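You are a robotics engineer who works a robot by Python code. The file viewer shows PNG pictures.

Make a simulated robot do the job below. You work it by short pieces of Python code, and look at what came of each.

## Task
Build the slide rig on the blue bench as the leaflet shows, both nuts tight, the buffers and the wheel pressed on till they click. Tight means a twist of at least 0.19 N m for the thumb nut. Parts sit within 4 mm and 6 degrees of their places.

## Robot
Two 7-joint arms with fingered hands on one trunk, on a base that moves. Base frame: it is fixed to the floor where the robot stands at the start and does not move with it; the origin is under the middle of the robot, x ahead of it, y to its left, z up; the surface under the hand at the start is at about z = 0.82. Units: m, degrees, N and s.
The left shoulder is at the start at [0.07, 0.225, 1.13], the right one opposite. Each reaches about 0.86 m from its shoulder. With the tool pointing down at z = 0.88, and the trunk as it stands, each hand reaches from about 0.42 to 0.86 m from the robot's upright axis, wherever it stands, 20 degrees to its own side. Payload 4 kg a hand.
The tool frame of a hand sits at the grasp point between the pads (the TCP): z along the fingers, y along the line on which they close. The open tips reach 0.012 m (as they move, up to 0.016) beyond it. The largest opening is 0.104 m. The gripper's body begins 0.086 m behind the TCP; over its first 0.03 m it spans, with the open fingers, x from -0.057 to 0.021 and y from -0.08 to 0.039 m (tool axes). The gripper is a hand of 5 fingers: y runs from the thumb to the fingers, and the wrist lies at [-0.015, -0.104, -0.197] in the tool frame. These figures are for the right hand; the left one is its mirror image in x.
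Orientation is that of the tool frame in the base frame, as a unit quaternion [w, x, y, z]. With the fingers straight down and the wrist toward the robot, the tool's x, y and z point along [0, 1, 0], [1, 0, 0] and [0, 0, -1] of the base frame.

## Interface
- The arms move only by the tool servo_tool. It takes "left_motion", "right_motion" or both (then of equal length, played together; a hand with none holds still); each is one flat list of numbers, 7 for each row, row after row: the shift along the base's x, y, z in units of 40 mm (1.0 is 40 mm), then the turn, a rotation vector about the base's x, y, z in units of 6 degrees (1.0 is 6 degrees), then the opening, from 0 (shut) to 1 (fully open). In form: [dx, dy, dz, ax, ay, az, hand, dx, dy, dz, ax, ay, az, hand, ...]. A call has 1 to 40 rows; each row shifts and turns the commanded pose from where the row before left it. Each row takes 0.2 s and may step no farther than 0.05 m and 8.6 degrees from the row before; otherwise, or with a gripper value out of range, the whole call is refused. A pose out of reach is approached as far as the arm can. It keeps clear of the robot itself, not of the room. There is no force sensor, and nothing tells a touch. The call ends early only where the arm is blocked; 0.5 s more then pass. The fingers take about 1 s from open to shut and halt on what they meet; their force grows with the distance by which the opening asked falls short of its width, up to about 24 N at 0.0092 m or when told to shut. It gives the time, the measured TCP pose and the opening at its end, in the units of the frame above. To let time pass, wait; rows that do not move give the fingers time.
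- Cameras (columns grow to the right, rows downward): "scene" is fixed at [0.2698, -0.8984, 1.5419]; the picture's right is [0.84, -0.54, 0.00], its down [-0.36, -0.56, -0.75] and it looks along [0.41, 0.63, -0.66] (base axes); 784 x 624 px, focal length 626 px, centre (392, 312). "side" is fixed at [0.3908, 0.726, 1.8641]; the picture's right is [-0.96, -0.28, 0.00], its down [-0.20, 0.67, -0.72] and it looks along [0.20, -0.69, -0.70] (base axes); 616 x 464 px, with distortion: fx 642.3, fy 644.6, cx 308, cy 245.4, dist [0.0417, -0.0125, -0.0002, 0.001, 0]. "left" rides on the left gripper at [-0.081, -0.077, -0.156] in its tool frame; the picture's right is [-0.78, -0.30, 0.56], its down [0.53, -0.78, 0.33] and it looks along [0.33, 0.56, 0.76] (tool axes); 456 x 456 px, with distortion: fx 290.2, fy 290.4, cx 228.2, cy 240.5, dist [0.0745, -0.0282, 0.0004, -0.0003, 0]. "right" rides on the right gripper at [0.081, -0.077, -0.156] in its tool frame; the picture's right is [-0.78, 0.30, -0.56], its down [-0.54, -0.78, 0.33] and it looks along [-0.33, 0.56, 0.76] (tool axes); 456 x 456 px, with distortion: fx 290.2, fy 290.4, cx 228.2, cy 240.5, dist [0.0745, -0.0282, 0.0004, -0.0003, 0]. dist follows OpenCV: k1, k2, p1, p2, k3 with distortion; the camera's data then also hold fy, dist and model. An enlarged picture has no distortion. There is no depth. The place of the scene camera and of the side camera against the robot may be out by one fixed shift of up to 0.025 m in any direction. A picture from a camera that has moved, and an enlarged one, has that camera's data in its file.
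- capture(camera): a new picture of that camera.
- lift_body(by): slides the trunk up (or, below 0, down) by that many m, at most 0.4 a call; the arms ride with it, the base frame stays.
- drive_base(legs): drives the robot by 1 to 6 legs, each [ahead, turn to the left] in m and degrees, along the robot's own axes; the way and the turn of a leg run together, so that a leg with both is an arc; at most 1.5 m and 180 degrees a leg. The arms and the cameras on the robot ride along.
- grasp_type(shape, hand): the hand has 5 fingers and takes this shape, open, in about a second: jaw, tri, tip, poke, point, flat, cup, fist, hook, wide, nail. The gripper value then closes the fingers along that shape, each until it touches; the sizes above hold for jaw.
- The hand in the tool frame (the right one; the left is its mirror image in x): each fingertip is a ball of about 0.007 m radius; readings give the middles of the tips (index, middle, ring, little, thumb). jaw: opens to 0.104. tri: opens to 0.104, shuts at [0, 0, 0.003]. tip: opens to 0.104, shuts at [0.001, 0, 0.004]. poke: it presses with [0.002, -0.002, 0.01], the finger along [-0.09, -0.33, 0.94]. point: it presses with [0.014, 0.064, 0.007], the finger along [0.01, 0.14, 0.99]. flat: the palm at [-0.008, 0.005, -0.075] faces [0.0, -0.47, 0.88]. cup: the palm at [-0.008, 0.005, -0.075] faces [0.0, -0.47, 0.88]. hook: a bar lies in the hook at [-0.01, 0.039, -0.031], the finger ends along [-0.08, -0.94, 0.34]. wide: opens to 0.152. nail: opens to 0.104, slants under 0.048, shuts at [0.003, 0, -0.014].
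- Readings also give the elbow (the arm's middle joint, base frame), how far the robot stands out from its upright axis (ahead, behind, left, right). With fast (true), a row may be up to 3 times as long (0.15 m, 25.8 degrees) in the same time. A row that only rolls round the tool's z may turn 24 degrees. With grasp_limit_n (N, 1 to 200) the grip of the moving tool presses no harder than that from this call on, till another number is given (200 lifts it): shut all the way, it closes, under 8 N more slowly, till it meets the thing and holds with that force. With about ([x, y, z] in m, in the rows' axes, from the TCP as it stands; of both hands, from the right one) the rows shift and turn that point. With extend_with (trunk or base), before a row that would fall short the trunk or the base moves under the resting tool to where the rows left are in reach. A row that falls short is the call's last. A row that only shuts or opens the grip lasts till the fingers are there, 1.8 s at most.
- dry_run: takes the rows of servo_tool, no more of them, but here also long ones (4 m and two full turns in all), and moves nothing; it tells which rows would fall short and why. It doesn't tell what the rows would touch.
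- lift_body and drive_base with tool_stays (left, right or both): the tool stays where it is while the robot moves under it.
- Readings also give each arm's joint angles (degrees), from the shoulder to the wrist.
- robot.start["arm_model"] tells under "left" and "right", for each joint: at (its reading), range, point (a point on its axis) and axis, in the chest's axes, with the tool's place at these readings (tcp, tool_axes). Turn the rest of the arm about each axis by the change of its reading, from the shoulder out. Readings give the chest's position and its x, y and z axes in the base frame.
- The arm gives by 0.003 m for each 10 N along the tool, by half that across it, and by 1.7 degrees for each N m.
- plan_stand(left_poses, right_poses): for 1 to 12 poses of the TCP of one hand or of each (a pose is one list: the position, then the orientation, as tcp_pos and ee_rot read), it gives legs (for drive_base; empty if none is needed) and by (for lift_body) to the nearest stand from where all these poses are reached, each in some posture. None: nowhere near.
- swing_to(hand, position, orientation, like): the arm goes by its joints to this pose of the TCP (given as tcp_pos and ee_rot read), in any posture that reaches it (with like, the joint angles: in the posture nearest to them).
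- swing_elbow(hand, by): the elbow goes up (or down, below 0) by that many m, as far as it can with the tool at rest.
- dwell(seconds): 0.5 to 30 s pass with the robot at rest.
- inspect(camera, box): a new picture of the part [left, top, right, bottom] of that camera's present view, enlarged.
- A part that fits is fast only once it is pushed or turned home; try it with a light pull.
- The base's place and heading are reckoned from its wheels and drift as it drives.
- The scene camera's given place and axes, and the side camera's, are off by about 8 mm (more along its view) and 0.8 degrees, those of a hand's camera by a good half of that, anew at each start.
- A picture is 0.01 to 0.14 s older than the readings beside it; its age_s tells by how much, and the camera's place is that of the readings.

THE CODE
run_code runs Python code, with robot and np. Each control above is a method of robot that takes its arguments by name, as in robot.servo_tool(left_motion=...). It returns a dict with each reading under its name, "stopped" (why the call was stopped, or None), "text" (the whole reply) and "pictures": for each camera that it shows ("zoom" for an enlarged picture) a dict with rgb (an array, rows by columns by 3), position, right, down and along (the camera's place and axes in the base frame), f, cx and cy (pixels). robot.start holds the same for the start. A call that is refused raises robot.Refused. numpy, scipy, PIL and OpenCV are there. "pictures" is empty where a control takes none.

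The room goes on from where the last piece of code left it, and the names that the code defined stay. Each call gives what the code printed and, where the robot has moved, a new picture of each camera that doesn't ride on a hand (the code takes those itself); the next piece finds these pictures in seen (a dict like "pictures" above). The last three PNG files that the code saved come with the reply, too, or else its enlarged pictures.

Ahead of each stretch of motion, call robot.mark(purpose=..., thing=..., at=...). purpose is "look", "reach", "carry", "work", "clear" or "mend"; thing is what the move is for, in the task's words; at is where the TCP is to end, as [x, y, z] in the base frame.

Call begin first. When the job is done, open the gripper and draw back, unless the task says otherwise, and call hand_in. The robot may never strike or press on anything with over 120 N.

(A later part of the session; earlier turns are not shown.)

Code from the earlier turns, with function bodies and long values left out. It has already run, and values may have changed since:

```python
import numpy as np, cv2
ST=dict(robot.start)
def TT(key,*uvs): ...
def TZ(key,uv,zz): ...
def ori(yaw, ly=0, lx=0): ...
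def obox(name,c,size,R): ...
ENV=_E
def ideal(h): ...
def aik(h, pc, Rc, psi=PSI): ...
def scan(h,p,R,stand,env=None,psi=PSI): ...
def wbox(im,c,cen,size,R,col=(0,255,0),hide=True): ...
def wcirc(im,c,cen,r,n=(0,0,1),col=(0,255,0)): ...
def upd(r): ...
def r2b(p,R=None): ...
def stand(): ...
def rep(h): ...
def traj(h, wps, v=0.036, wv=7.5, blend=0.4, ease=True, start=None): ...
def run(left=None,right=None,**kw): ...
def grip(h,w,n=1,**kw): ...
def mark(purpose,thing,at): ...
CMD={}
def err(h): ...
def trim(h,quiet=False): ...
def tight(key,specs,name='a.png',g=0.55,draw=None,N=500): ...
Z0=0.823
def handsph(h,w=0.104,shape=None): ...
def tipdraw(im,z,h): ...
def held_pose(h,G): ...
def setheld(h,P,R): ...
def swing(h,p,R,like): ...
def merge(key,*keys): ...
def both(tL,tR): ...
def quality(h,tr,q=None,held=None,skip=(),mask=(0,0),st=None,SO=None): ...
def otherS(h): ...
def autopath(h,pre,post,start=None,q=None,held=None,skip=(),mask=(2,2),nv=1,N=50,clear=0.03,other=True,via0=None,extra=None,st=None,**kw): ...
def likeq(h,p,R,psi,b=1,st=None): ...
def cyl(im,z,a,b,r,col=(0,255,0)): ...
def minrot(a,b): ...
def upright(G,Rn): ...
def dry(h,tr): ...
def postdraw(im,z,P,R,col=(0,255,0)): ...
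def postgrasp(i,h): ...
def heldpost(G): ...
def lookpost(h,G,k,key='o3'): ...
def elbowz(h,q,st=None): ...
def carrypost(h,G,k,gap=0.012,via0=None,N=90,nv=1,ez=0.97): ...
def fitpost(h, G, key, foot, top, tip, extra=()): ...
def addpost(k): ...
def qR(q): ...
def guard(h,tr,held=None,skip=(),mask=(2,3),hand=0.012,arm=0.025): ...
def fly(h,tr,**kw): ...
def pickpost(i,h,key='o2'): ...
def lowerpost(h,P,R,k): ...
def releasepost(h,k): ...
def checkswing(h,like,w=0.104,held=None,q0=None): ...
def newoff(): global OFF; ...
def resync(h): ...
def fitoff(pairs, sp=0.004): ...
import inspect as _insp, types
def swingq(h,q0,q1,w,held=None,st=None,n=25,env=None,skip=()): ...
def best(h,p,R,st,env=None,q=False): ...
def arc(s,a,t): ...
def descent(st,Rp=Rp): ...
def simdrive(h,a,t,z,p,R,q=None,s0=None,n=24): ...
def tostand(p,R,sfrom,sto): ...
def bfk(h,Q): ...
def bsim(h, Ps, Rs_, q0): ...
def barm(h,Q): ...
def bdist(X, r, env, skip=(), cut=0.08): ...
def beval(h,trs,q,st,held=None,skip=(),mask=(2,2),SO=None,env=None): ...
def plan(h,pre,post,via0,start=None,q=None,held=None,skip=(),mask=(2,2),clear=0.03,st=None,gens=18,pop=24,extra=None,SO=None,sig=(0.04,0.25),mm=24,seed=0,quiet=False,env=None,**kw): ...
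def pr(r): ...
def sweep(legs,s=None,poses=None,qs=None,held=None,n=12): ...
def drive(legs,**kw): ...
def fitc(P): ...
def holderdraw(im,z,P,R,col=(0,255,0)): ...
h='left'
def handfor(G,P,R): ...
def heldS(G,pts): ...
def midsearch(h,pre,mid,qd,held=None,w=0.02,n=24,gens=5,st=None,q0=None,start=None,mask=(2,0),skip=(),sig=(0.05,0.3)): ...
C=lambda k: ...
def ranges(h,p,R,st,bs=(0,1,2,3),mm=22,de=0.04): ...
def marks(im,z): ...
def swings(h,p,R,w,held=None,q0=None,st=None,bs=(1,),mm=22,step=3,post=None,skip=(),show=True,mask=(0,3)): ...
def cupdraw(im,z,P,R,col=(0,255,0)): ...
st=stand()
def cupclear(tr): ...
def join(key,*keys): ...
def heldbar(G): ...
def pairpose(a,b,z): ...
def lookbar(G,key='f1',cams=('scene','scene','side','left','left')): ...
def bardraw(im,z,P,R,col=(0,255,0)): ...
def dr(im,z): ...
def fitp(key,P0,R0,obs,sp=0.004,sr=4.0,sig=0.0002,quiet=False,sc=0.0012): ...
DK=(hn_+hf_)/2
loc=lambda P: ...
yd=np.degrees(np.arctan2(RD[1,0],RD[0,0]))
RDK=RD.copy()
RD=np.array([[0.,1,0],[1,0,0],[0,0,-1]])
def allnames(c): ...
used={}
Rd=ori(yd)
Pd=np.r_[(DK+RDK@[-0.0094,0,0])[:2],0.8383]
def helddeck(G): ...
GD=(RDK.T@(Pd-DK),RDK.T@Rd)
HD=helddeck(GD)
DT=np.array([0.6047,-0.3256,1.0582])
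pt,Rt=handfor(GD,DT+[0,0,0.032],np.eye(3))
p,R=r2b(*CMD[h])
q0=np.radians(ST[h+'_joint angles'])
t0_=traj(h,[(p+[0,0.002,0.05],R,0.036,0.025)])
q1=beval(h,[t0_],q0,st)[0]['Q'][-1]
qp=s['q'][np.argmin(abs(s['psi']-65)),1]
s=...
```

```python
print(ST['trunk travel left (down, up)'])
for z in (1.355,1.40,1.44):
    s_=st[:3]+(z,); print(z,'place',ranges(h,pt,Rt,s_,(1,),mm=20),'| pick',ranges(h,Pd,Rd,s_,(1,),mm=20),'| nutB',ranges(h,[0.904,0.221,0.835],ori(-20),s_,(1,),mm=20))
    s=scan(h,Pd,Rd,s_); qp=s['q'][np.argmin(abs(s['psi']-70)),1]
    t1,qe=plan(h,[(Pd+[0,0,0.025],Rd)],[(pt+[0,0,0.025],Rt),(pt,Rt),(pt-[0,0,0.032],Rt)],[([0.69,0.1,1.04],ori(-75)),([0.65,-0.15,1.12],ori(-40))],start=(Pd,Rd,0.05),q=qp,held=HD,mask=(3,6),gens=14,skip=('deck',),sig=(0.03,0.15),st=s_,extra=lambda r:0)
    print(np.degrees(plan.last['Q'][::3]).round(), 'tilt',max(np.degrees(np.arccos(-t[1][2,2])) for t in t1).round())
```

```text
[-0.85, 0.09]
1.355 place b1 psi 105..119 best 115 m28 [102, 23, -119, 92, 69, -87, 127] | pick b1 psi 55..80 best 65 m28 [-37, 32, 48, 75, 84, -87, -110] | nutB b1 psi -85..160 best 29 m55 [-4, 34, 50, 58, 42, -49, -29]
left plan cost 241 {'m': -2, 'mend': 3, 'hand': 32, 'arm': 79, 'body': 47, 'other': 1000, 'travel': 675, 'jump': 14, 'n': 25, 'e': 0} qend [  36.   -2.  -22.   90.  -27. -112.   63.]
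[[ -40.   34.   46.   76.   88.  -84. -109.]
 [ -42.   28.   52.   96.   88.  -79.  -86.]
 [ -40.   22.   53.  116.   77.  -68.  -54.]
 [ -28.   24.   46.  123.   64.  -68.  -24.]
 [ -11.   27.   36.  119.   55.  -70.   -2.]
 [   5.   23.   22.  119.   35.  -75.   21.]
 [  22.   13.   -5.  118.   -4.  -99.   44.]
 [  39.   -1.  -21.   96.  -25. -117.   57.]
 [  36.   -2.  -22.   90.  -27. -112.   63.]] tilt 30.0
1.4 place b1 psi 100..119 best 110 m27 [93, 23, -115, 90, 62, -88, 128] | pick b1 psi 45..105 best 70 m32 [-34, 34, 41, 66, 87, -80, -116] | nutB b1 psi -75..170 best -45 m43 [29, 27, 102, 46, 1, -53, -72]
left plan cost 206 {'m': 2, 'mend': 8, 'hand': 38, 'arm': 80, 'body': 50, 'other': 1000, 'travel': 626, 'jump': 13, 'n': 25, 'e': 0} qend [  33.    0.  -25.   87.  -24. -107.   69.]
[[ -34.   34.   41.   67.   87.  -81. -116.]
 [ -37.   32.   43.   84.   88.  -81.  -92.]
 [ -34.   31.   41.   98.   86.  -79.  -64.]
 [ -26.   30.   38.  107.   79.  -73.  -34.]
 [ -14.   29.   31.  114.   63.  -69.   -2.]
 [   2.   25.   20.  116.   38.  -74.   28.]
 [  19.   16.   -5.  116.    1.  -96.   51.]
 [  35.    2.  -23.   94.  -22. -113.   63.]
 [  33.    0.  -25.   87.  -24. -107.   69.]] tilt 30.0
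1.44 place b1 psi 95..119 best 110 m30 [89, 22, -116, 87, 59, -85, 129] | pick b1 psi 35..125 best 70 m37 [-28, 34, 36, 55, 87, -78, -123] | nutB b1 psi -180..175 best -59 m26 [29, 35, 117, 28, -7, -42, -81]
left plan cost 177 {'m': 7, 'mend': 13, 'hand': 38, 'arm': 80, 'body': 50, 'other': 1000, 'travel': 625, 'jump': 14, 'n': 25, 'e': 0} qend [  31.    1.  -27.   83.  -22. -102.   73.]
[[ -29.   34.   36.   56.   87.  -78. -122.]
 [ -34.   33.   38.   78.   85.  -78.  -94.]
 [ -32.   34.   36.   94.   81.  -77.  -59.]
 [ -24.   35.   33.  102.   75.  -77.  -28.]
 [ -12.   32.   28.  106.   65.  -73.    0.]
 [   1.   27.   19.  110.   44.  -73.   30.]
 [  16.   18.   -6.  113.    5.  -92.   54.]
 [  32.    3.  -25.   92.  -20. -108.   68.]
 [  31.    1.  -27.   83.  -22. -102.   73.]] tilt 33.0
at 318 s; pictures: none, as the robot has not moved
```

```python
ph,Rh_=Pd+[0.01,-0.015,0.07],ori(yd+3,0,4); s=scan(h,ph,Rh_,st); qh=s['q'][np.argmin(abs(s['psi']-65)),1]; print(np.degrees(qh).round())
trA=midsearch(h,[(p+[0,0.002,0.045],R,0.04,0.025)],([0.63,-0.10,1.11],ori(-92)),qh,w=0.07,gens=5,mask=(3,0),sig=(0.03,0.15))
s=scan(h,Pd,Rd,st); qp=s['q'][np.argmin(abs(s['psi']-65)),1]
for mid,Rm in [([0.65,-0.22,1.125],ori(-45)),([0.64,-0.27,1.12],ori(-40)),([0.65,-0.25,1.12],ori(-60))]:
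    t1=traj(h,[(Pd+[0,0,0.025],Rd),([0.68,0.12,1.0],ori(-85)),([0.67,-0.04,1.115],ori(-65)),(mid,Rm)],start=(Pd,Rd,0.05)); r=beval(h,[t1],qp,st,HD,('deck',),(3,0))[0]; pr(r); qe=r['Q'][-1]
    print(mid,ranges(h,mid,Rm,st,(1,)))
    s=scan(h,np.array(mid),Rm,st)
    for psi in (95,105,115):
        q=s['q'][np.argmin(abs(s['psi']-psi)),1]; t2=traj(h,[(pt+[0,0,0.02],Rt),(pt,Rt),(pt-[0,0,0.032],Rt)],start=(np.array(mid),Rm,0.05)); r=beval(h,[t2],q,st,HD,('deck',),(0,6))[0]; print('   ',psi,np.degrees(q).round(),round(elbowz(h,q)-elbowz(h,qe),3),end=' '); pr(r)
```

```text
[ -41.   34.   54.   84.   92.  -90. -101.]
cost 57 [ 0.641 -0.053  1.193]
{'m': 28, 'mend': 29, 'hand': 30, 'arm': 80, 'body': 80, 'other': 1000, 'travel': 204, 'jump': 12, 'n': 10, 'e': 0} [ 94. 108. -94. 125. 120. -45. -37.]
{'hand': 51, 'arm': 127, 'body': 170, 'hb': 237, 'dev': 142, 'sink': 0, 'L': 623}
{'m': 13, 'mend': 13, 'hand': 38, 'arm': 80, 'body': 80, 'other': 1000, 'travel': 487, 'jump': 11, 'n': 20, 'e': 0} [  32.   36.  -19.  118.   27. -102.   38.]
[0.65, -0.22, 1.125] b1 psi 59..105 best 70 m25 [52, 57, -50, 118, 43, -87, 60]
    95 [  93.   63. -100.  118.   52.  -70.   75.] 0.223 {'m': 15, 'mend': 17, 'hand': 39, 'arm': 80, 'body': 80, 'other': 1000, 'travel': 167, 'jump': 9, 'n': 10, 'e': 0} [ 84.  26. -99.  90.  53. -98. 121.]
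    105 [ 109.   60. -120.  118.   55.  -63.   80.] 0.268 {'m': 24, 'mend': 26, 'hand': 39, 'arm': 80, 'body': 80, 'other': 1000, 'travel': 178, 'jump': 9, 'n': 10, 'e': 0} [  95.   23. -115.   90.   63.  -89.  127.]
    115 [ 122.   55. -135.  118.   56.  -56.   86.] 0.311 {'m': 16, 'mend': 21, 'hand': 39, 'arm': 80, 'body': 80, 'other': 1000, 'travel': 186, 'jump': 9, 'n': 10, 'e': 0} [ 103.   19. -126.   90.   71.  -80.  131.]
{'m': 11, 'mend': 11, 'hand': 35, 'arm': 80, 'body': 80, 'other': 1000, 'travel': 529, 'jump': 12, 'n': 21, 'e': 0} [  39.   29.  -25.  111.   19. -104.   43.]
[0.64, -0.27, 1.12] b1 psi 65..110 best 85 m33 [78, 52, -82, 111, 47, -81, 76]
    95 [ 91.  52. -98. 111.  51. -75.  82.] 0.22 {'m': 14, 'mend': 17, 'hand': 36, 'arm': 80, 'body': 80, 'other': 1000, 'travel': 134, 'jump': 7, 'n': 10, 'e': 0} [ 83.  26. -98.  90.  52. -98. 121.]
    105 [ 103.   50. -114.  111.   55.  -68.   87.] 0.263 {'m': 22, 'mend': 24, 'hand': 36, 'arm': 80, 'body': 80, 'other': 1000, 'travel': 140, 'jump': 7, 'n': 10, 'e': 0} [  93.   24. -111.   90.   61.  -91.  126.]
    115 [ 114.   46. -127.  111.   58.  -61.   92.] 0.304 {'m': 22, 'mend': 24, 'hand': 36, 'arm': 80, 'body': 80, 'other': 1000, 'travel': 146, 'jump': 7, 'n': 10, 'e': 0} [ 100.   21. -123.   90.   69.  -83.  130.]
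{'m': 21, 'mend': 21, 'hand': 35, 'arm': 80, 'body': 80, 'other': 1000, 'travel': 467, 'jump': 11, 'n': 20, 'e': 0} [ 35.  36. -19. 112.  35. -94.  25.]
[0.65, -0.25, 1.12] b1 psi 45..105 best 59 m32 [45, 50, -38, 112, 45, -83, 37]
    95 [ 92.  61. -99. 112.  57. -59.  57.] 0.215 {'m': 14, 'mend': 16, 'hand': 36, 'arm': 80, 'body': 80, 'other': 1000, 'travel': 192, 'jump': 9, 'n': 12, 'e': 0} [ 83.  27. -98.  90.  52. -99. 121.]
    105 [ 107.   58. -118.  112.   60.  -52.   62.] 0.258 {'m': 24, 'mend': 25, 'hand': 36, 'arm': 80, 'body': 80, 'other': 1000, 'travel': 201, 'jump': 10, 'n': 12, 'e': 0} [  94.   24. -113.   90.   62.  -90.  127.]
    115 [ 118.   54. -133.  112.   61.  -45.   68.] 0.3 {'m': 16, 'mend': 22, 'hand': 36, 'arm': 80, 'body': 80, 'other': 1000, 'travel': 207, 'jump': 10, 'n': 12, 'e': 0} [ 102.   20. -125.   90.   70.  -81.  130.]
at 318 s; pictures: none, as the robot has not moved
```

```python
mark('reach','deck',Pd); fly(h,trA,mask=(3,0))
x=swingq(h,np.radians(ST[h+'_joint angles']),qh,0.07); print({k:round(float(v)*1000) for k,v in x.items() if k not in('pp','RR')}); assert x['hand']>0.04 and x['arm']>0.05 and x['sink']<0.04
swing(h,ph,Rh_,np.degrees(qh))
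tr=traj(h,[(Pd+[0,0,0.025],Rd,0.07,0.025),(Pd,Rd,0.07,0.012)]); dry(h,tr); run(left=tr); trim(h); print(ST['left_fingertips'])
def deckdraw(im,z,P,R,col=(0,255,0)):
    wbox(im,z,P+R@[-0.0094,0,-0.002],[0.054,0.2626,0.004],R,col)
    for y in (-1,1): wcirc(im,z,P+R@[0,0.112*y,0],0.004,R[:,2],col); wcirc(im,z,P+R@[0,0.083*y,0.008],0.0015,R[:,2],col); wcirc(im,z,P+R@[-0.0287,0.055*y,0.005],0.001,R[:,2],col)
def dr(im,z): deckdraw(im,z,DK,RDK); tipdraw(im,z,'left')
tight('f1',[('left',Pd,0.055),('scene',Pd+Rd@[0,0.035,0],0.03),('side',Pd+Rd@[0,-0.035,0],0.03),('right',Pd,0.06)],N=470,g=0.6,draw=dr)
```

```text
left t=320.8 tcp [ 0.6411 -0.0532  1.1932] err mm [-0.2  0.1 -0.3] deg [ 0.04 -0.1  -0.07] w 0.0704 q [93.2, 108.4, -92.7, 124.6, 120.3, -44.8, -36.6] el [0.564 0.385 1.346]
left reading-cmd [-0.2  0.4 -0.6] [ 0.04 -0.1  -0.07]
{'hand': 46, 'arm': 126, 'body': 170, 'hb': 237, 'dev': 144, 'sink': 0, 'L': 624}
left t=325.7 tcp [0.6728 0.2498 0.9079] err mm [-0.5  1.4 -0.4] deg [-0.25  0.14  0.24] w 0.0704 q [-42.4, 34.0, 53.4, 83.8, 93.3, -89.1, -100.8] el [0.416 0.39  1.15 ]
left t=327.3 tcp [0.6632 0.2635 0.838 ] err mm [-0.1  0.2 -0.3] deg [-0.11  0.01  0.16] w 0.0704 q [-38.7, 33.1, 46.2, 75.3, 87.4, -84.3, -110.2] el [0.42  0.376 1.136]
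left reading-cmd [-0.5  1.   0.1] [-0.11  0.01  0.16]
[[-0.0087, 0.0421, 0.0043], [0.0085, 0.0417, 0.0042], [0.0256, -0.007, -0.0548], [0.0352, -0.0077, -0.0616], [-0.0001, -0.0431, 0.0026]]
at 327 s; pictures: scene, side, a.png
```

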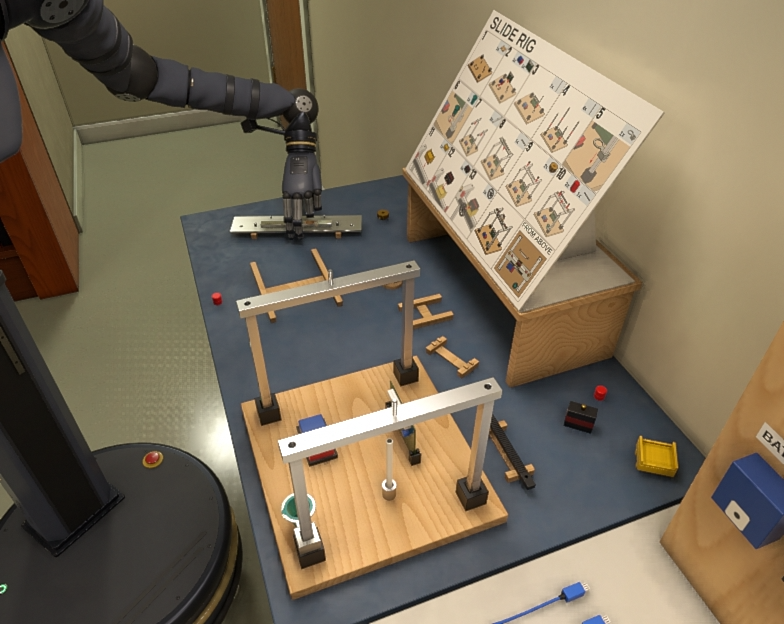

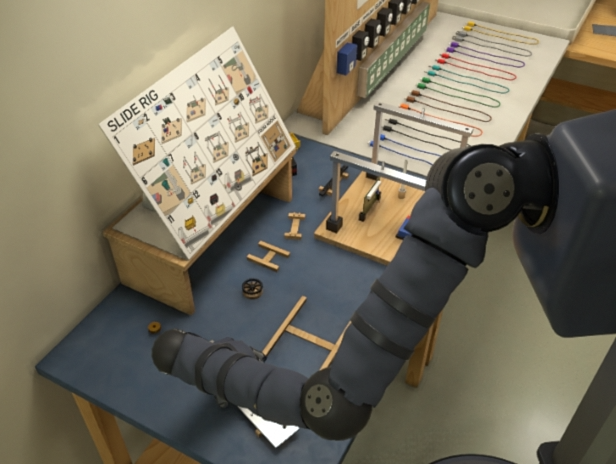

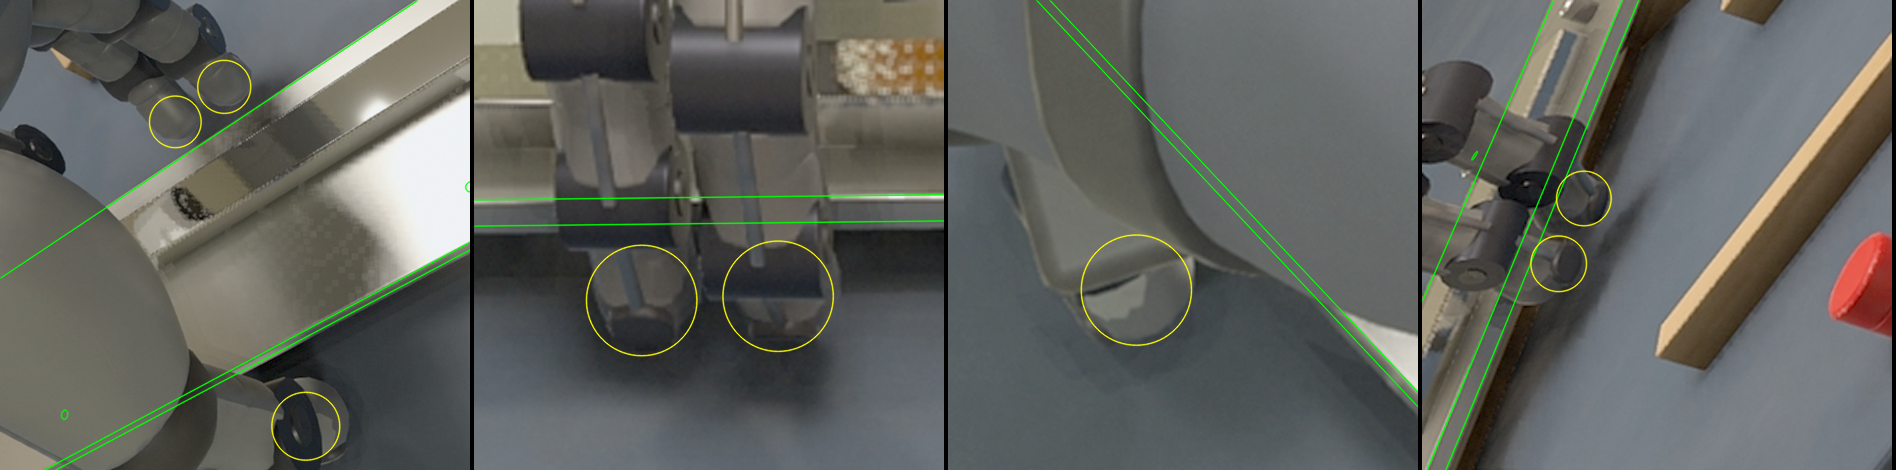

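```python
grip(h,0,grasp_limit_n=16); print(ST['left_fingertips']); err(h)
assert ST['left_grip_width']>0.046
GD=setheld(h,DK,RDK); mark('carry','deck',pt+[0,0,-0.032]); p,R=r2b(*CMD[h])
run(left=traj(h,[(p+[0,0,0.015],R,None,0.006)])); print(ST['left_fingertips'])
P_,R_=held_pose(h,GD)
def dr(im,z): deckdraw(im,z,P_,R_)
tight('f1',[('left',P_+R_@[-0.01,-0.03,0],0.07),('scene',P_+R_@[-0.01,-0.105,0],0.04),('scene',P_+R_@[-0.01,0.105,0],0.04),('side',P_+R_@[-0.01,-0.105,0],0.04)],N=470,g=0.7,draw=dr)
```

```text
left t=329.0 tcp [0.6632 0.2632 0.8381] err mm [ 0.  -0.3 -0.2] deg [-0.09  0.    0.12] w 0.0482 q [-38.7, 33.1, 46.2, 75.3, 87.4, -84.3, -110.1] el [0.42  0.376 1.136]
[[-0.0093, 0.0309, 0.0045], [0.0088, 0.0303, 0.0037], [0.0251, -0.0066, -0.0598], [0.0367, -0.0067, -0.0661], [0.0003, -0.0341, 0.0034]]
left reading-cmd (bench axes) [[0.0, -0.3, -0.2], [-0.8, 0.8, 0.8], [-0.6, 1.3, 0.1]] mean [-0.5  0.6  0.2]
left t=330.4 tcp [0.6645 0.2635 0.852 ] err mm [ 1.4  0.  -1.3] deg [-0.09  0.01  0.27] w 0.0467 q [-40.2, 33.2, 47.7, 78.2, 88.0, -85.2, -108.1] el [0.417 0.378 1.14 ]
[[-0.0076, 0.0309, 0.0032], [0.0088, 0.0303, 0.0037], [0.0245, -0.0053, -0.0641], [0.0371, -0.0065, -0.0692], [-0.0004, -0.0329, 0.0028]]
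at 330 s; pictures: scene, side, a.png
```

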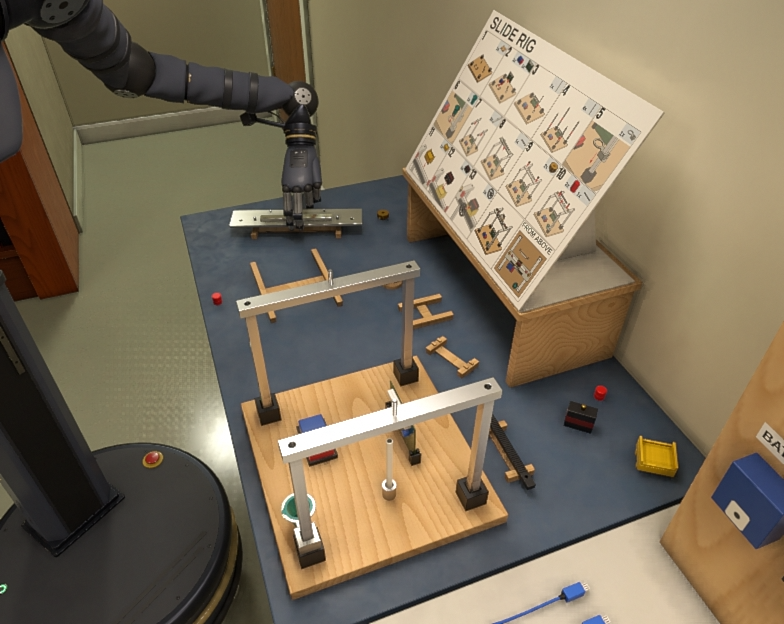

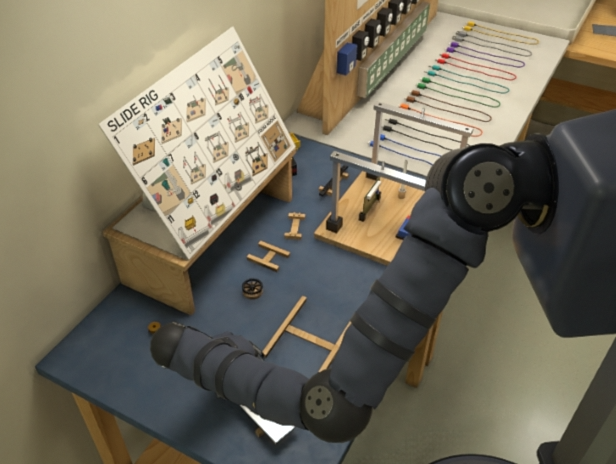

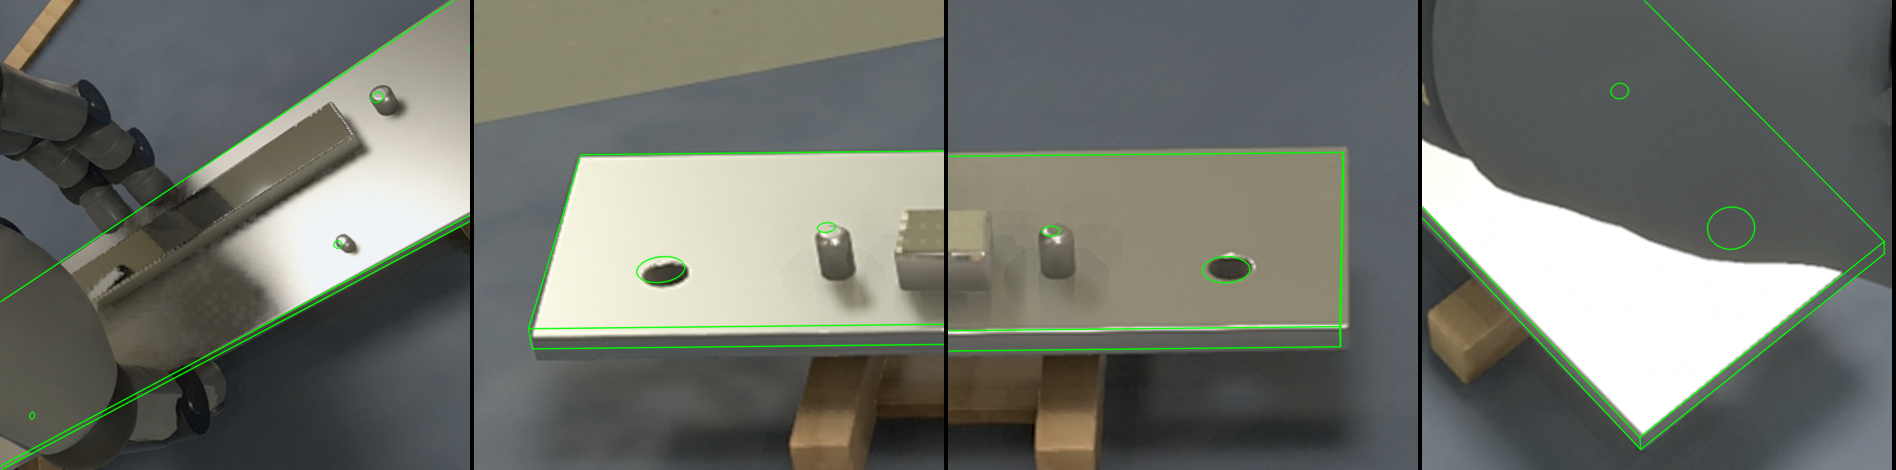

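```python
tight('sd',[(c,[0.6047,v,1.068],0.018) for v in (-0.2137,-0.4375) for c in ('scene','side')],N=450,g=0.7,name='b.png')
ENV.pop('deck',None); HD=helddeck(GD); p,R=r2b(*CMD[h])
mid,Rm=np.array([0.65,-0.25,1.12]),ori(-60)
t1=traj(h,[(p+[0,0,0.015],Rd),([0.68,0.12,1.0],ori(-85)),([0.67,-0.04,1.118],ori(-65)),(mid,Rm)],v=0.032,wv=5); r=beval(h,[t1],np.radians(ST[h+'_joint angles']),stand(),HD,(),(1,0))[0]; pr(r); assert r['hand']>0.025
dry(h,t1); run(left=t1); trim(h); print(ST['left_fingertips'])
s=scan(h,mid,Rm,stand()); q=s['q'][np.argmin(abs(s['psi']-105)),1]; by=elbowz(h,q)-elbowz(h,np.radians(ST[h+'_joint angles'])); print(by)
r=upd(robot.swing_elbow(hand=h,by=float(by))); print(r['stopped']); rep(h); print(ST['left_fingertips'])
t2=traj(h,[(pt+[0,0,0.02],Rt),(pt,Rt),(pt-[0,0,0.032],Rt)]); pr(beval(h,[t2],np.radians(ST[h+'_joint angles']),stand(),HD,(),(0,6))[0])
```

```text
{'m': 23, 'mend': 24, 'hand': 36, 'arm': 80, 'body': 80, 'other': 1000, 'travel': 488, 'jump': 12, 'n': 22, 'e': 0} [ 36.  40. -24. 112.  38. -91.  28.]
left t=335.3 tcp [ 0.65   -0.2502  1.1197] err mm [-0.  -0.2 -0.3] deg [ 0.21  0.08 -0.28] w 0.0000 q [36.0, 38.7, -22.6, 111.8, 37.4, -91.8, 27.0] el [0.612 0.11  1.156]
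left reading-cmd [-0.  -0.3  0.3] [ 0.21  0.08 -0.28]
[[-0.0094, 0.0025, 0.0038], [0.0086, 0.0028, 0.0025], [0.0248, -0.0062, -0.0568], [0.0359, -0.0082, -0.0639], [0.0008, -0.0047, 0.0023]]
0.24583660642855842
None
left t=337.9 tcp [ 0.6509 -0.2515  1.1188] err mm [ 0.9 -1.5 -1.3] deg [ 0.06  0.03 -0.23] w 0.0000 q [103.6, 58.9, -114.1, 111.7, 59.3, -53.4, 61.0] el [0.679 0.145 1.39 ]
[[-0.0094, 0.0025, 0.0038], [0.0098, 0.002, 0.0026], [0.0247, -0.0043, -0.066], [0.0372, -0.0055, -0.071], [-0.0009, -0.001, 0.0021]]
{'m': 22, 'mend': 24, 'hand': 37, 'arm': 80, 'body': 80, 'other': 1000, 'travel': 201, 'jump': 10, 'n': 12, 'e': 0} [  91.   24. -110.   90.   60.  -91.  126.]
at 338 s; pictures: scene, side, b.png
```

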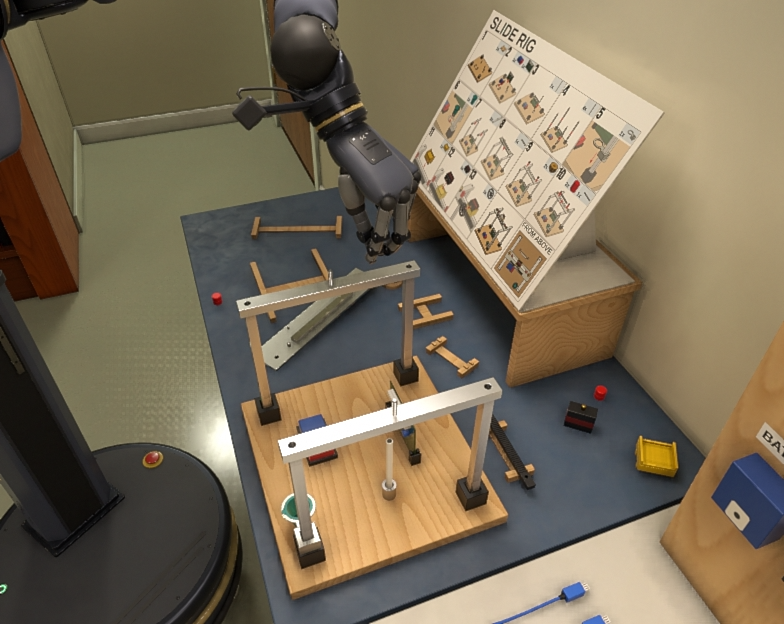

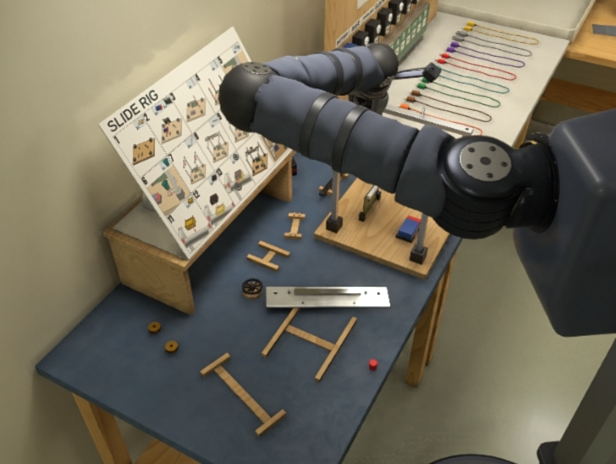

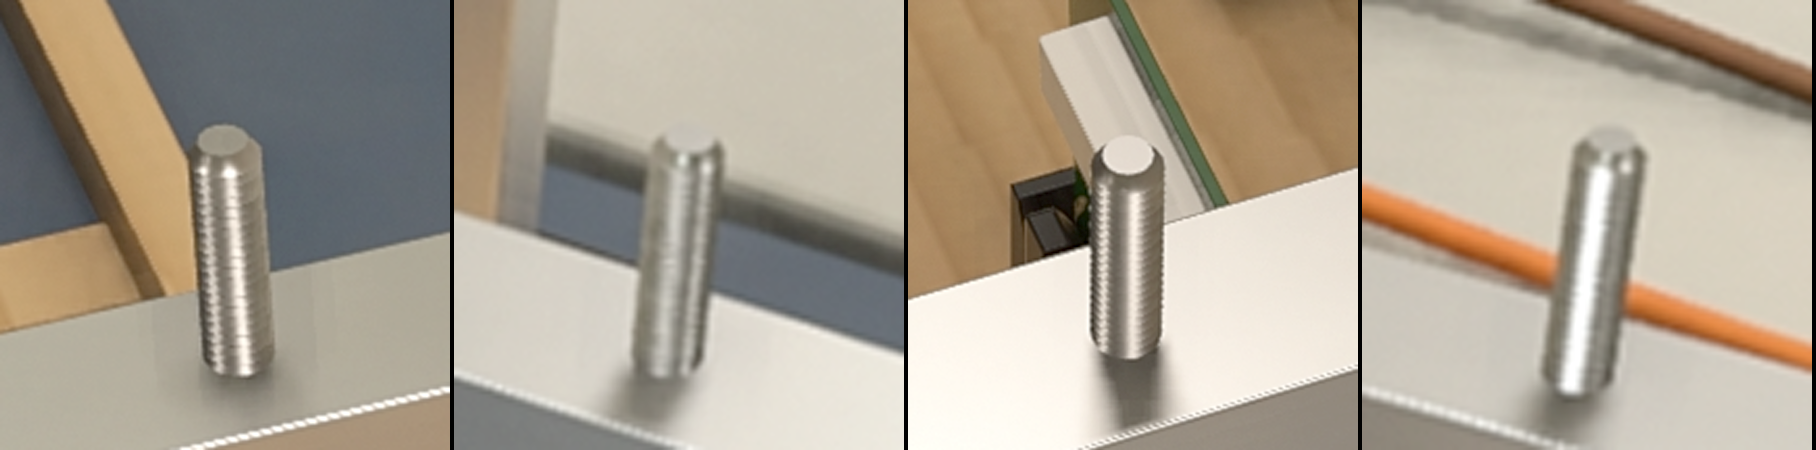

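```python
tight('m',[('side',[0.63,0.0,0.83],0.19)],N=1100,g=0.7,name='a.png')
tight('m2',[('scene',[0.63,0.0,0.83],0.19)],N=1100,g=0.7,name='b.png')
```

```text
at 338 s; pictures: a.png, b.png
```

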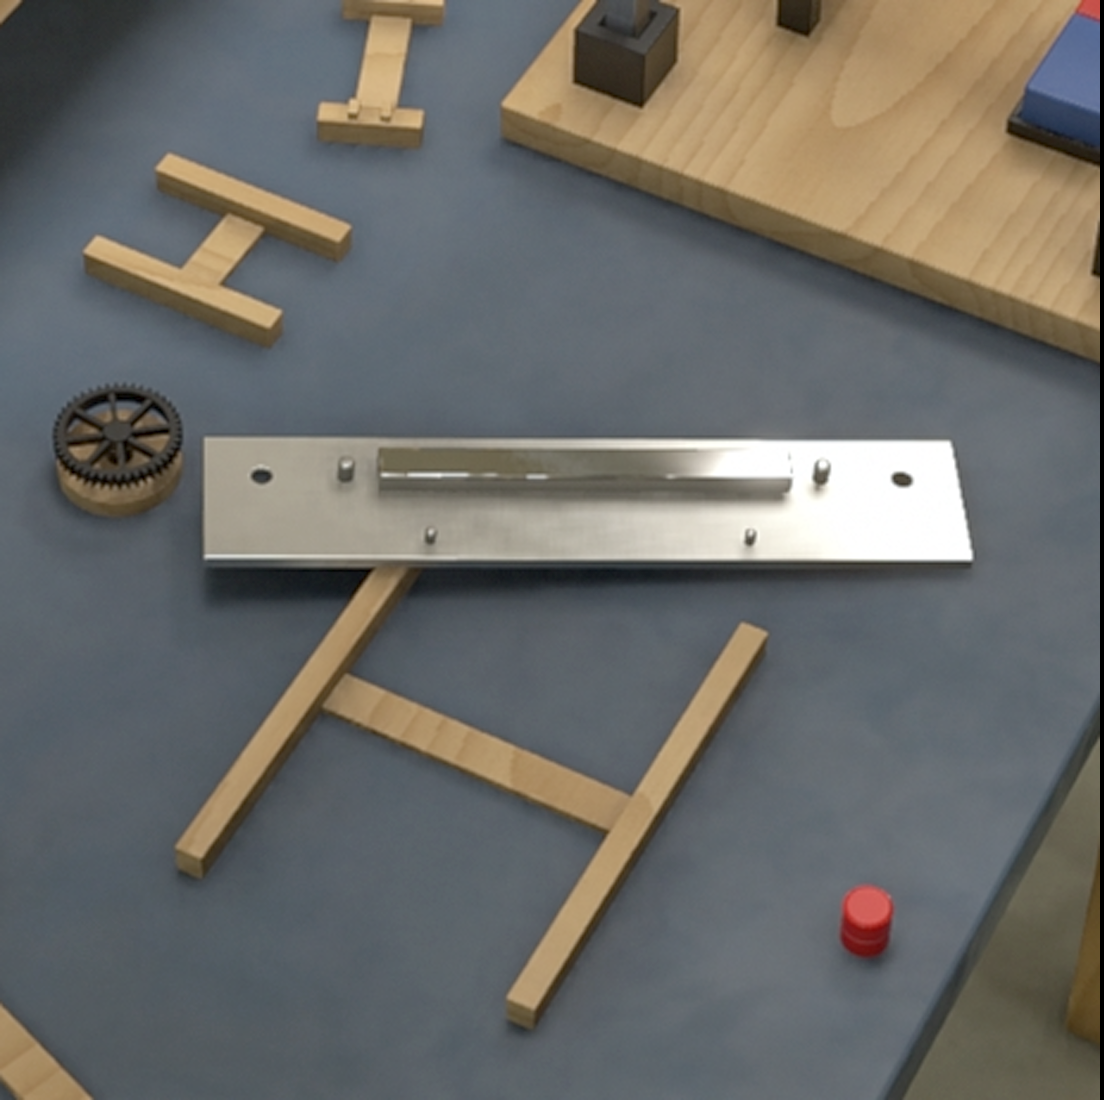

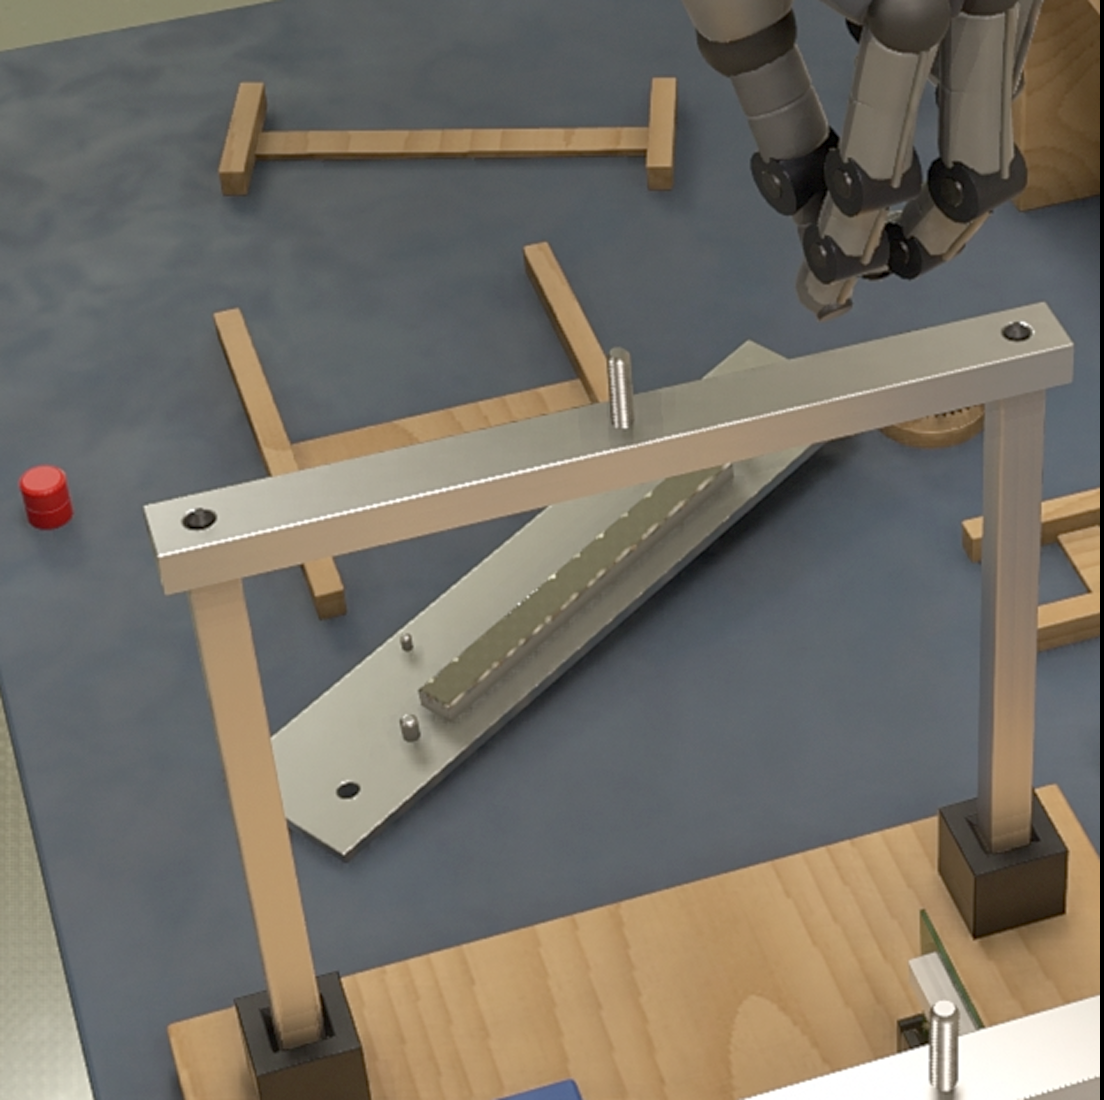

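```python
SL_=TT('sd',(223,140),(688,137)); SR_=TT('sd',(1128,155),(1610,139)); print(SL_,SR_); STUD={'L':SL_[:3],'R':SR_[:3]}
a1=TZ('m',(902,479),0.828); a2=TZ('m',(261,474),0.842); print(a1,a2)
ey=(a2-a1)/np.linalg.norm(a2-a1); exx=np.cross(ey,[0,0,1]); exx/=np.linalg.norm(exx); R0=np.array([exx,ey,np.cross(exx,ey)]).T; P0=(a1+a2)/2
tight('dk',[('side',P0+R0@[-0.01,-0.1,0],0.05),('side',P0+R0@[-0.01,0.1,0],0.05),('scene',P0+R0@[-0.01,-0.09,0],0.05),('scene',P0+R0@[-0.01,0.09,0],0.05)],N=480,g=0.8)
tight('dk2',[('right',P0,0.16)],N=900,g=0.7,name='b.png')
```

```text
[ 0.6049 -0.2138  1.0768  0.0131] [ 0.6043 -0.4373  1.0767  0.0593]
[ 0.5383 -0.0881  0.828 ] [0.7297 0.0274 0.842 ]
at 338 s; pictures: a.png, b.png
```

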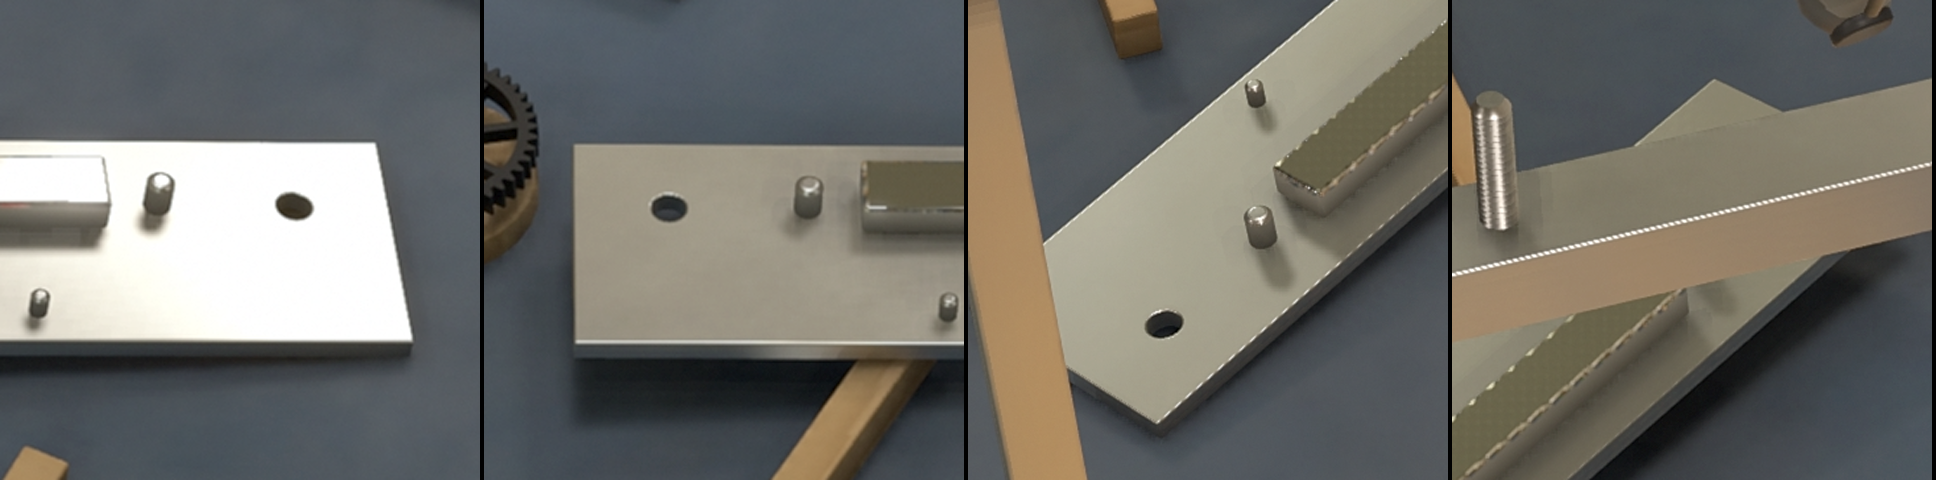

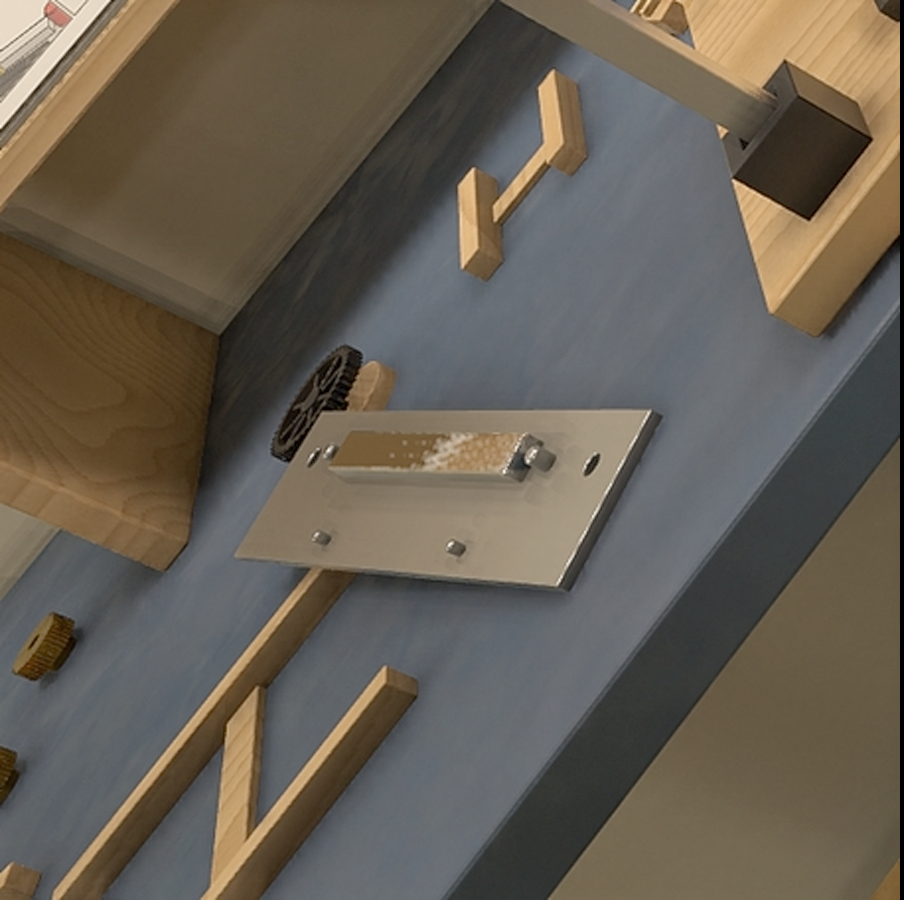

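```python
import inspect as _i
print(P0,R0)
obs=[('p',[0,-0.112,0],(294,206),(1164,324)),('p',[0,-0.083,0.008],(160,179),(1258,213)),('p',[-0.0287,-0.055,0.005],(40,295),(1254,85)),
('p',[0,0.112,0],(669,207)),('p',[0,0.083,0.008],(808,184)),('p',[-0.0287,0.055,0.005],(949,299))]
try:
    Pd,Rd_=fitp('dk',P0,R0,obs)
    print(Rd_.round(3))
except Exception as e: print('ERR',e)
```

```text
[ 0.634  -0.0304  0.835 ] [[ 0.5169  0.8544 -0.0535]
 [-0.8561  0.5159 -0.0323]
 [ 0.      0.0625  0.998 ]]
fit [ 0.6332 -0.0291  0.8361] d mm [-0.8  1.3  1.1] deg [-0.  -0.4  0.5] sd [0.1 0.2 0.3] [0.3 0.3 0.1] cams [0. 0. 0. 0. 0. 0.] 
  res [-0.   0.  -0.  -0.   0.1  0.1  0.2 -0.2  0.2 -0.1 -0.2 -0.   0.   0.1  0.   0.   0.1  0.1 -0.2 -0.2 -0.1  0.1  0.1  0.1 -0.1  0.1 -0.1]
[[ 0.524  0.849 -0.061]
 [-0.851  0.523 -0.033]
 [ 0.004  0.069  0.998]]
at 338 s; pictures: none, as the robot has not moved
```

```python
st=stand(); h='left'
print(st, [k for k in ENV] if isinstance(ENV,dict) else type(ENV))
print({k:v for k,v in ST.items() if 'left' in k})
yawd=np.degrees(np.arctan2(Rd_[1,0],Rd_[0,0])); print(yawd)
gc=Pd+Rd_@[-0.0094,0.0,0]; print(gc)
pg=np.array([gc[0],gc[1],Z0+0.0103])
print(ranges(h,pg,ori(yawd),st))
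print(ranges(h,[0.595,-0.3256,1.06],ori(0),st))
print(handsph(h,0.066).round(3)[:20])
```

```text
(np.float64(0.12539924776912437), np.float64(0.06626883378666452), np.float64(-55.4099717200313), np.float64(1.3561)) ['bench', 'wall', 'board', 'sockNL', 'sockFL', 'sockNR', 'sockFR', 'shelf', 'legL', 'legR', 'leaflet', 'prop', 'panel', 'gusset', 'panelstuff', 'holder', 'slotL', 'slotR', 'wsock', 'nutA', 'nutB', 'wheel', 'buf1', 'buf2', 'rack', 'motor', 'carr', 'battery', 'stickR', 'stickL', 'pcbR', 'cradle-1', 'cradle1', 'tubeR', 'PFL', 'PFR', 'PNL', 'PNR', 'ringR', 'hstick', 'cupR', 'barR', 'studR', 'barL', 'studL']
{'left_tcp_pos': [0.5772, -0.3925, 1.1188], 'left_ee_rot': [-0.001, 0.99, 0.144, 0.0], 'left_grip_width': 0.0, 'left_shape': 'tri', 'left_fingertips': [[-0.0094, 0.0025, 0.0038], [0.0098, 0.002, 0.0026], [0.0247, -0.0043, -0.066], [0.0372, -0.0055, -0.071], [-0.0009, -0.001, 0.0021]], 'left_joint angles': [103.6, 58.9, -114.1, 111.7, 59.3, -53.4, 61.0], 'left_elbow': [0.695, -0.0132, 1.3901], 'trunk travel left (down, up)': [-0.85, 0.09], "left joints allow a turn about the tool's z of": [200.0, -40.0]}
-58.37465837263986
[ 0.6282 -0.0211  0.8361]
b1 psi 14..135 best 35 m35 [-25, 14, 18, 109, 32, -53, -19]
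b0 psi 105..119 best 115 m27 [98, 22, -120, 91, -113, 85, -51] | b1 psi 105..119 best 115 m27 [98, 22, -120, 91, 67, -85, 129]
[[-0.009  0.026 -0.082  0.011]
 [-0.009  0.034 -0.069  0.01 ]
 [-0.009  0.041 -0.057  0.01 ]
 [-0.008  0.049 -0.044  0.01 ]
 [-0.008  0.049 -0.044  0.01 ]
 [-0.008  0.047 -0.032  0.009]
 [-0.008  0.044 -0.021  0.008]
 [-0.008  0.042 -0.009  0.008]
 [-0.008  0.04   0.003  0.007]
 [ 0.011  0.026 -0.082  0.011]
 [ 0.01   0.034 -0.069  0.01 ]
 [ 0.01   0.041 -0.057  0.01 ]
 [ 0.009  0.049 -0.044  0.01 ]
 [ 0.009  0.049 -0.044  0.01 ]
 [ 0.009  0.047 -0.032  0.009]
 [ 0.009  0.044 -0.02   0.008]
 [ 0.009  0.042 -0.008  0.008]
 [ 0.009  0.04   0.004  0.007]
 [ 0.029  0.026 -0.084  0.011]
 [ 0.029  0.026 -0.07   0.01 ]]
at 338 s; pictures: none, as the robot has not moved
```

```python
obox('deck',Pd+Rd_@[-0.0094,0,0.002],[0.054,0.2626,0.012],Rd_)
Rg=ori(yawd)
hov=pg+[0,0,0.030]
tr1,q1=plan(h,[],[(hov+[0,0,0.03],Rg,0.068),(hov,Rg,0.068,0.5)],[([0.64,-0.09,1.08],Rg)],skip=('deck','bench'),mask=(3,2),gens=12)
r=beval(h,[traj(h,[(pg,Rg,0.068)],start=(hov,Rg,0.068))],q1,st,skip=('deck','bench'))[0]; pr(r); qg=r['Q'][-1]
G=(Rd_.T@(pg-Pd),Rd_.T@Rg)
DT=np.array([0.6046,-0.3256,1.0585])
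pp,Rp=handfor(G,DT+[0,0,0.032],np.eye(3)); print(pp,Rp.round(3))
tr2,q2=plan(h,[(pg+[0,0,0.05],Rg,0.05)],[(pp,Rp,0.05)],[([0.60,-0.03,1.08],ori(-60)),([0.62,-0.22,1.13],ori(-35))],start=(pg,Rg,0.05),q=qg,held=helddeck(G),skip=('deck',),mask=(4,2),clear=0.025,gens=25)
print(np.array([t[0] for t in tr2]).round(3)[::2])
print(plan.last['mv'].round())
print(handsph(h,0.054).round(3)[20:60])
```

```text
left plan cost 56 {'m': 24, 'mend': 24, 'hand': 32, 'arm': 80, 'body': 80, 'other': 1000, 'travel': 422, 'jump': 15, 'n': 19, 'e': 0} qend [  61.   77. -123.  114.  -15.  -35.  106.]
{'m': 25, 'mend': 25, 'hand': 1000, 'arm': 80, 'body': 80, 'other': 1000, 'travel': 28, 'jump': 3, 'n': 4, 'e': 0} [  56.   73. -122.  109.  -20.  -35.  113.]
[ 0.5952 -0.3258  1.0877] [[ 0.     1.    -0.004]
 [ 0.998 -0.    -0.069]
 [-0.069 -0.004 -0.998]]
left plan cost 66 {'m': 24, 'mend': 24, 'hand': 25, 'arm': 80, 'body': 80, 'other': 1000, 'travel': 557, 'jump': 14, 'n': 21, 'e': 0} qend [  96.   27. -110.   95.   61.  -91.  128.]
[[ 0.628 -0.021  0.838]
 [ 0.629 -0.028  0.895]
 [ 0.633 -0.055  0.961]
 [ 0.636 -0.083  1.026]
 [ 0.636 -0.118  1.087]
 [ 0.623 -0.167  1.136]
 [ 0.61  -0.217  1.185]
 [ 0.598 -0.263  1.216]
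 [ 0.596 -0.29   1.167]
 [ 0.596 -0.316  1.111]
 [ 0.595 -0.326  1.088]]
[25. 24. 24. 24. 26. 28. 27. 27. 27. 28. 29. 32. 36. 40. 43. 40. 36. 32. 28. 25. 24.]
[[ 0.028  0.026 -0.056  0.01 ]
 [ 0.028  0.026 -0.042  0.01 ]
 [ 0.028  0.026 -0.042  0.01 ]
 [ 0.027  0.018 -0.04   0.009]
 [ 0.026  0.01  -0.038  0.009]
 [ 0.025  0.002 -0.036  0.008]
 [ 0.025 -0.008 -0.05   0.007]
 [ 0.046  0.026 -0.088  0.011]
 [ 0.045  0.026 -0.074  0.01 ]
 [ 0.043  0.026 -0.06   0.01 ]
 [ 0.042  0.026 -0.046  0.01 ]
 [ 0.042  0.026 -0.046  0.01 ]
 [ 0.041  0.018 -0.044  0.009]
 [ 0.04   0.01  -0.042  0.009]
 [ 0.039  0.002 -0.04   0.008]
 [ 0.039 -0.008 -0.054  0.007]
 [-0.    -0.036 -0.105  0.017]
 [-0.    -0.037 -0.088  0.015]
 [-0.    -0.038 -0.072  0.013]
 [-0.    -0.039 -0.055  0.011]
 [-0.    -0.039 -0.055  0.011]
 [-0.    -0.038 -0.044  0.01 ]
 [-0.    -0.037 -0.032  0.009]
 [-0.    -0.036 -0.021  0.009]
 [-0.    -0.035 -0.009  0.008]
 [-0.    -0.034  0.002  0.007]
 [ 0.003 -0.045 -0.122  0.022]
 [ 0.001 -0.029 -0.113  0.021]
 [ 0.    -0.014 -0.105  0.02 ]
 [-0.001  0.002 -0.096  0.018]
 [-0.002  0.018 -0.088  0.017]
 [ 0.017 -0.045 -0.122  0.022]
 [ 0.017 -0.029 -0.113  0.021]
 [ 0.017 -0.014 -0.105  0.02 ]
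 [ 0.018  0.002 -0.096  0.018]
 [ 0.018  0.018 -0.088  0.017]
 [ 0.031 -0.045 -0.122  0.022]
 [ 0.032 -0.029 -0.113  0.021]
 [ 0.034 -0.014 -0.105  0.02 ]
 [ 0.036  0.002 -0.096  0.018]]
at 338 s; pictures: none, as the robot has not moved
```

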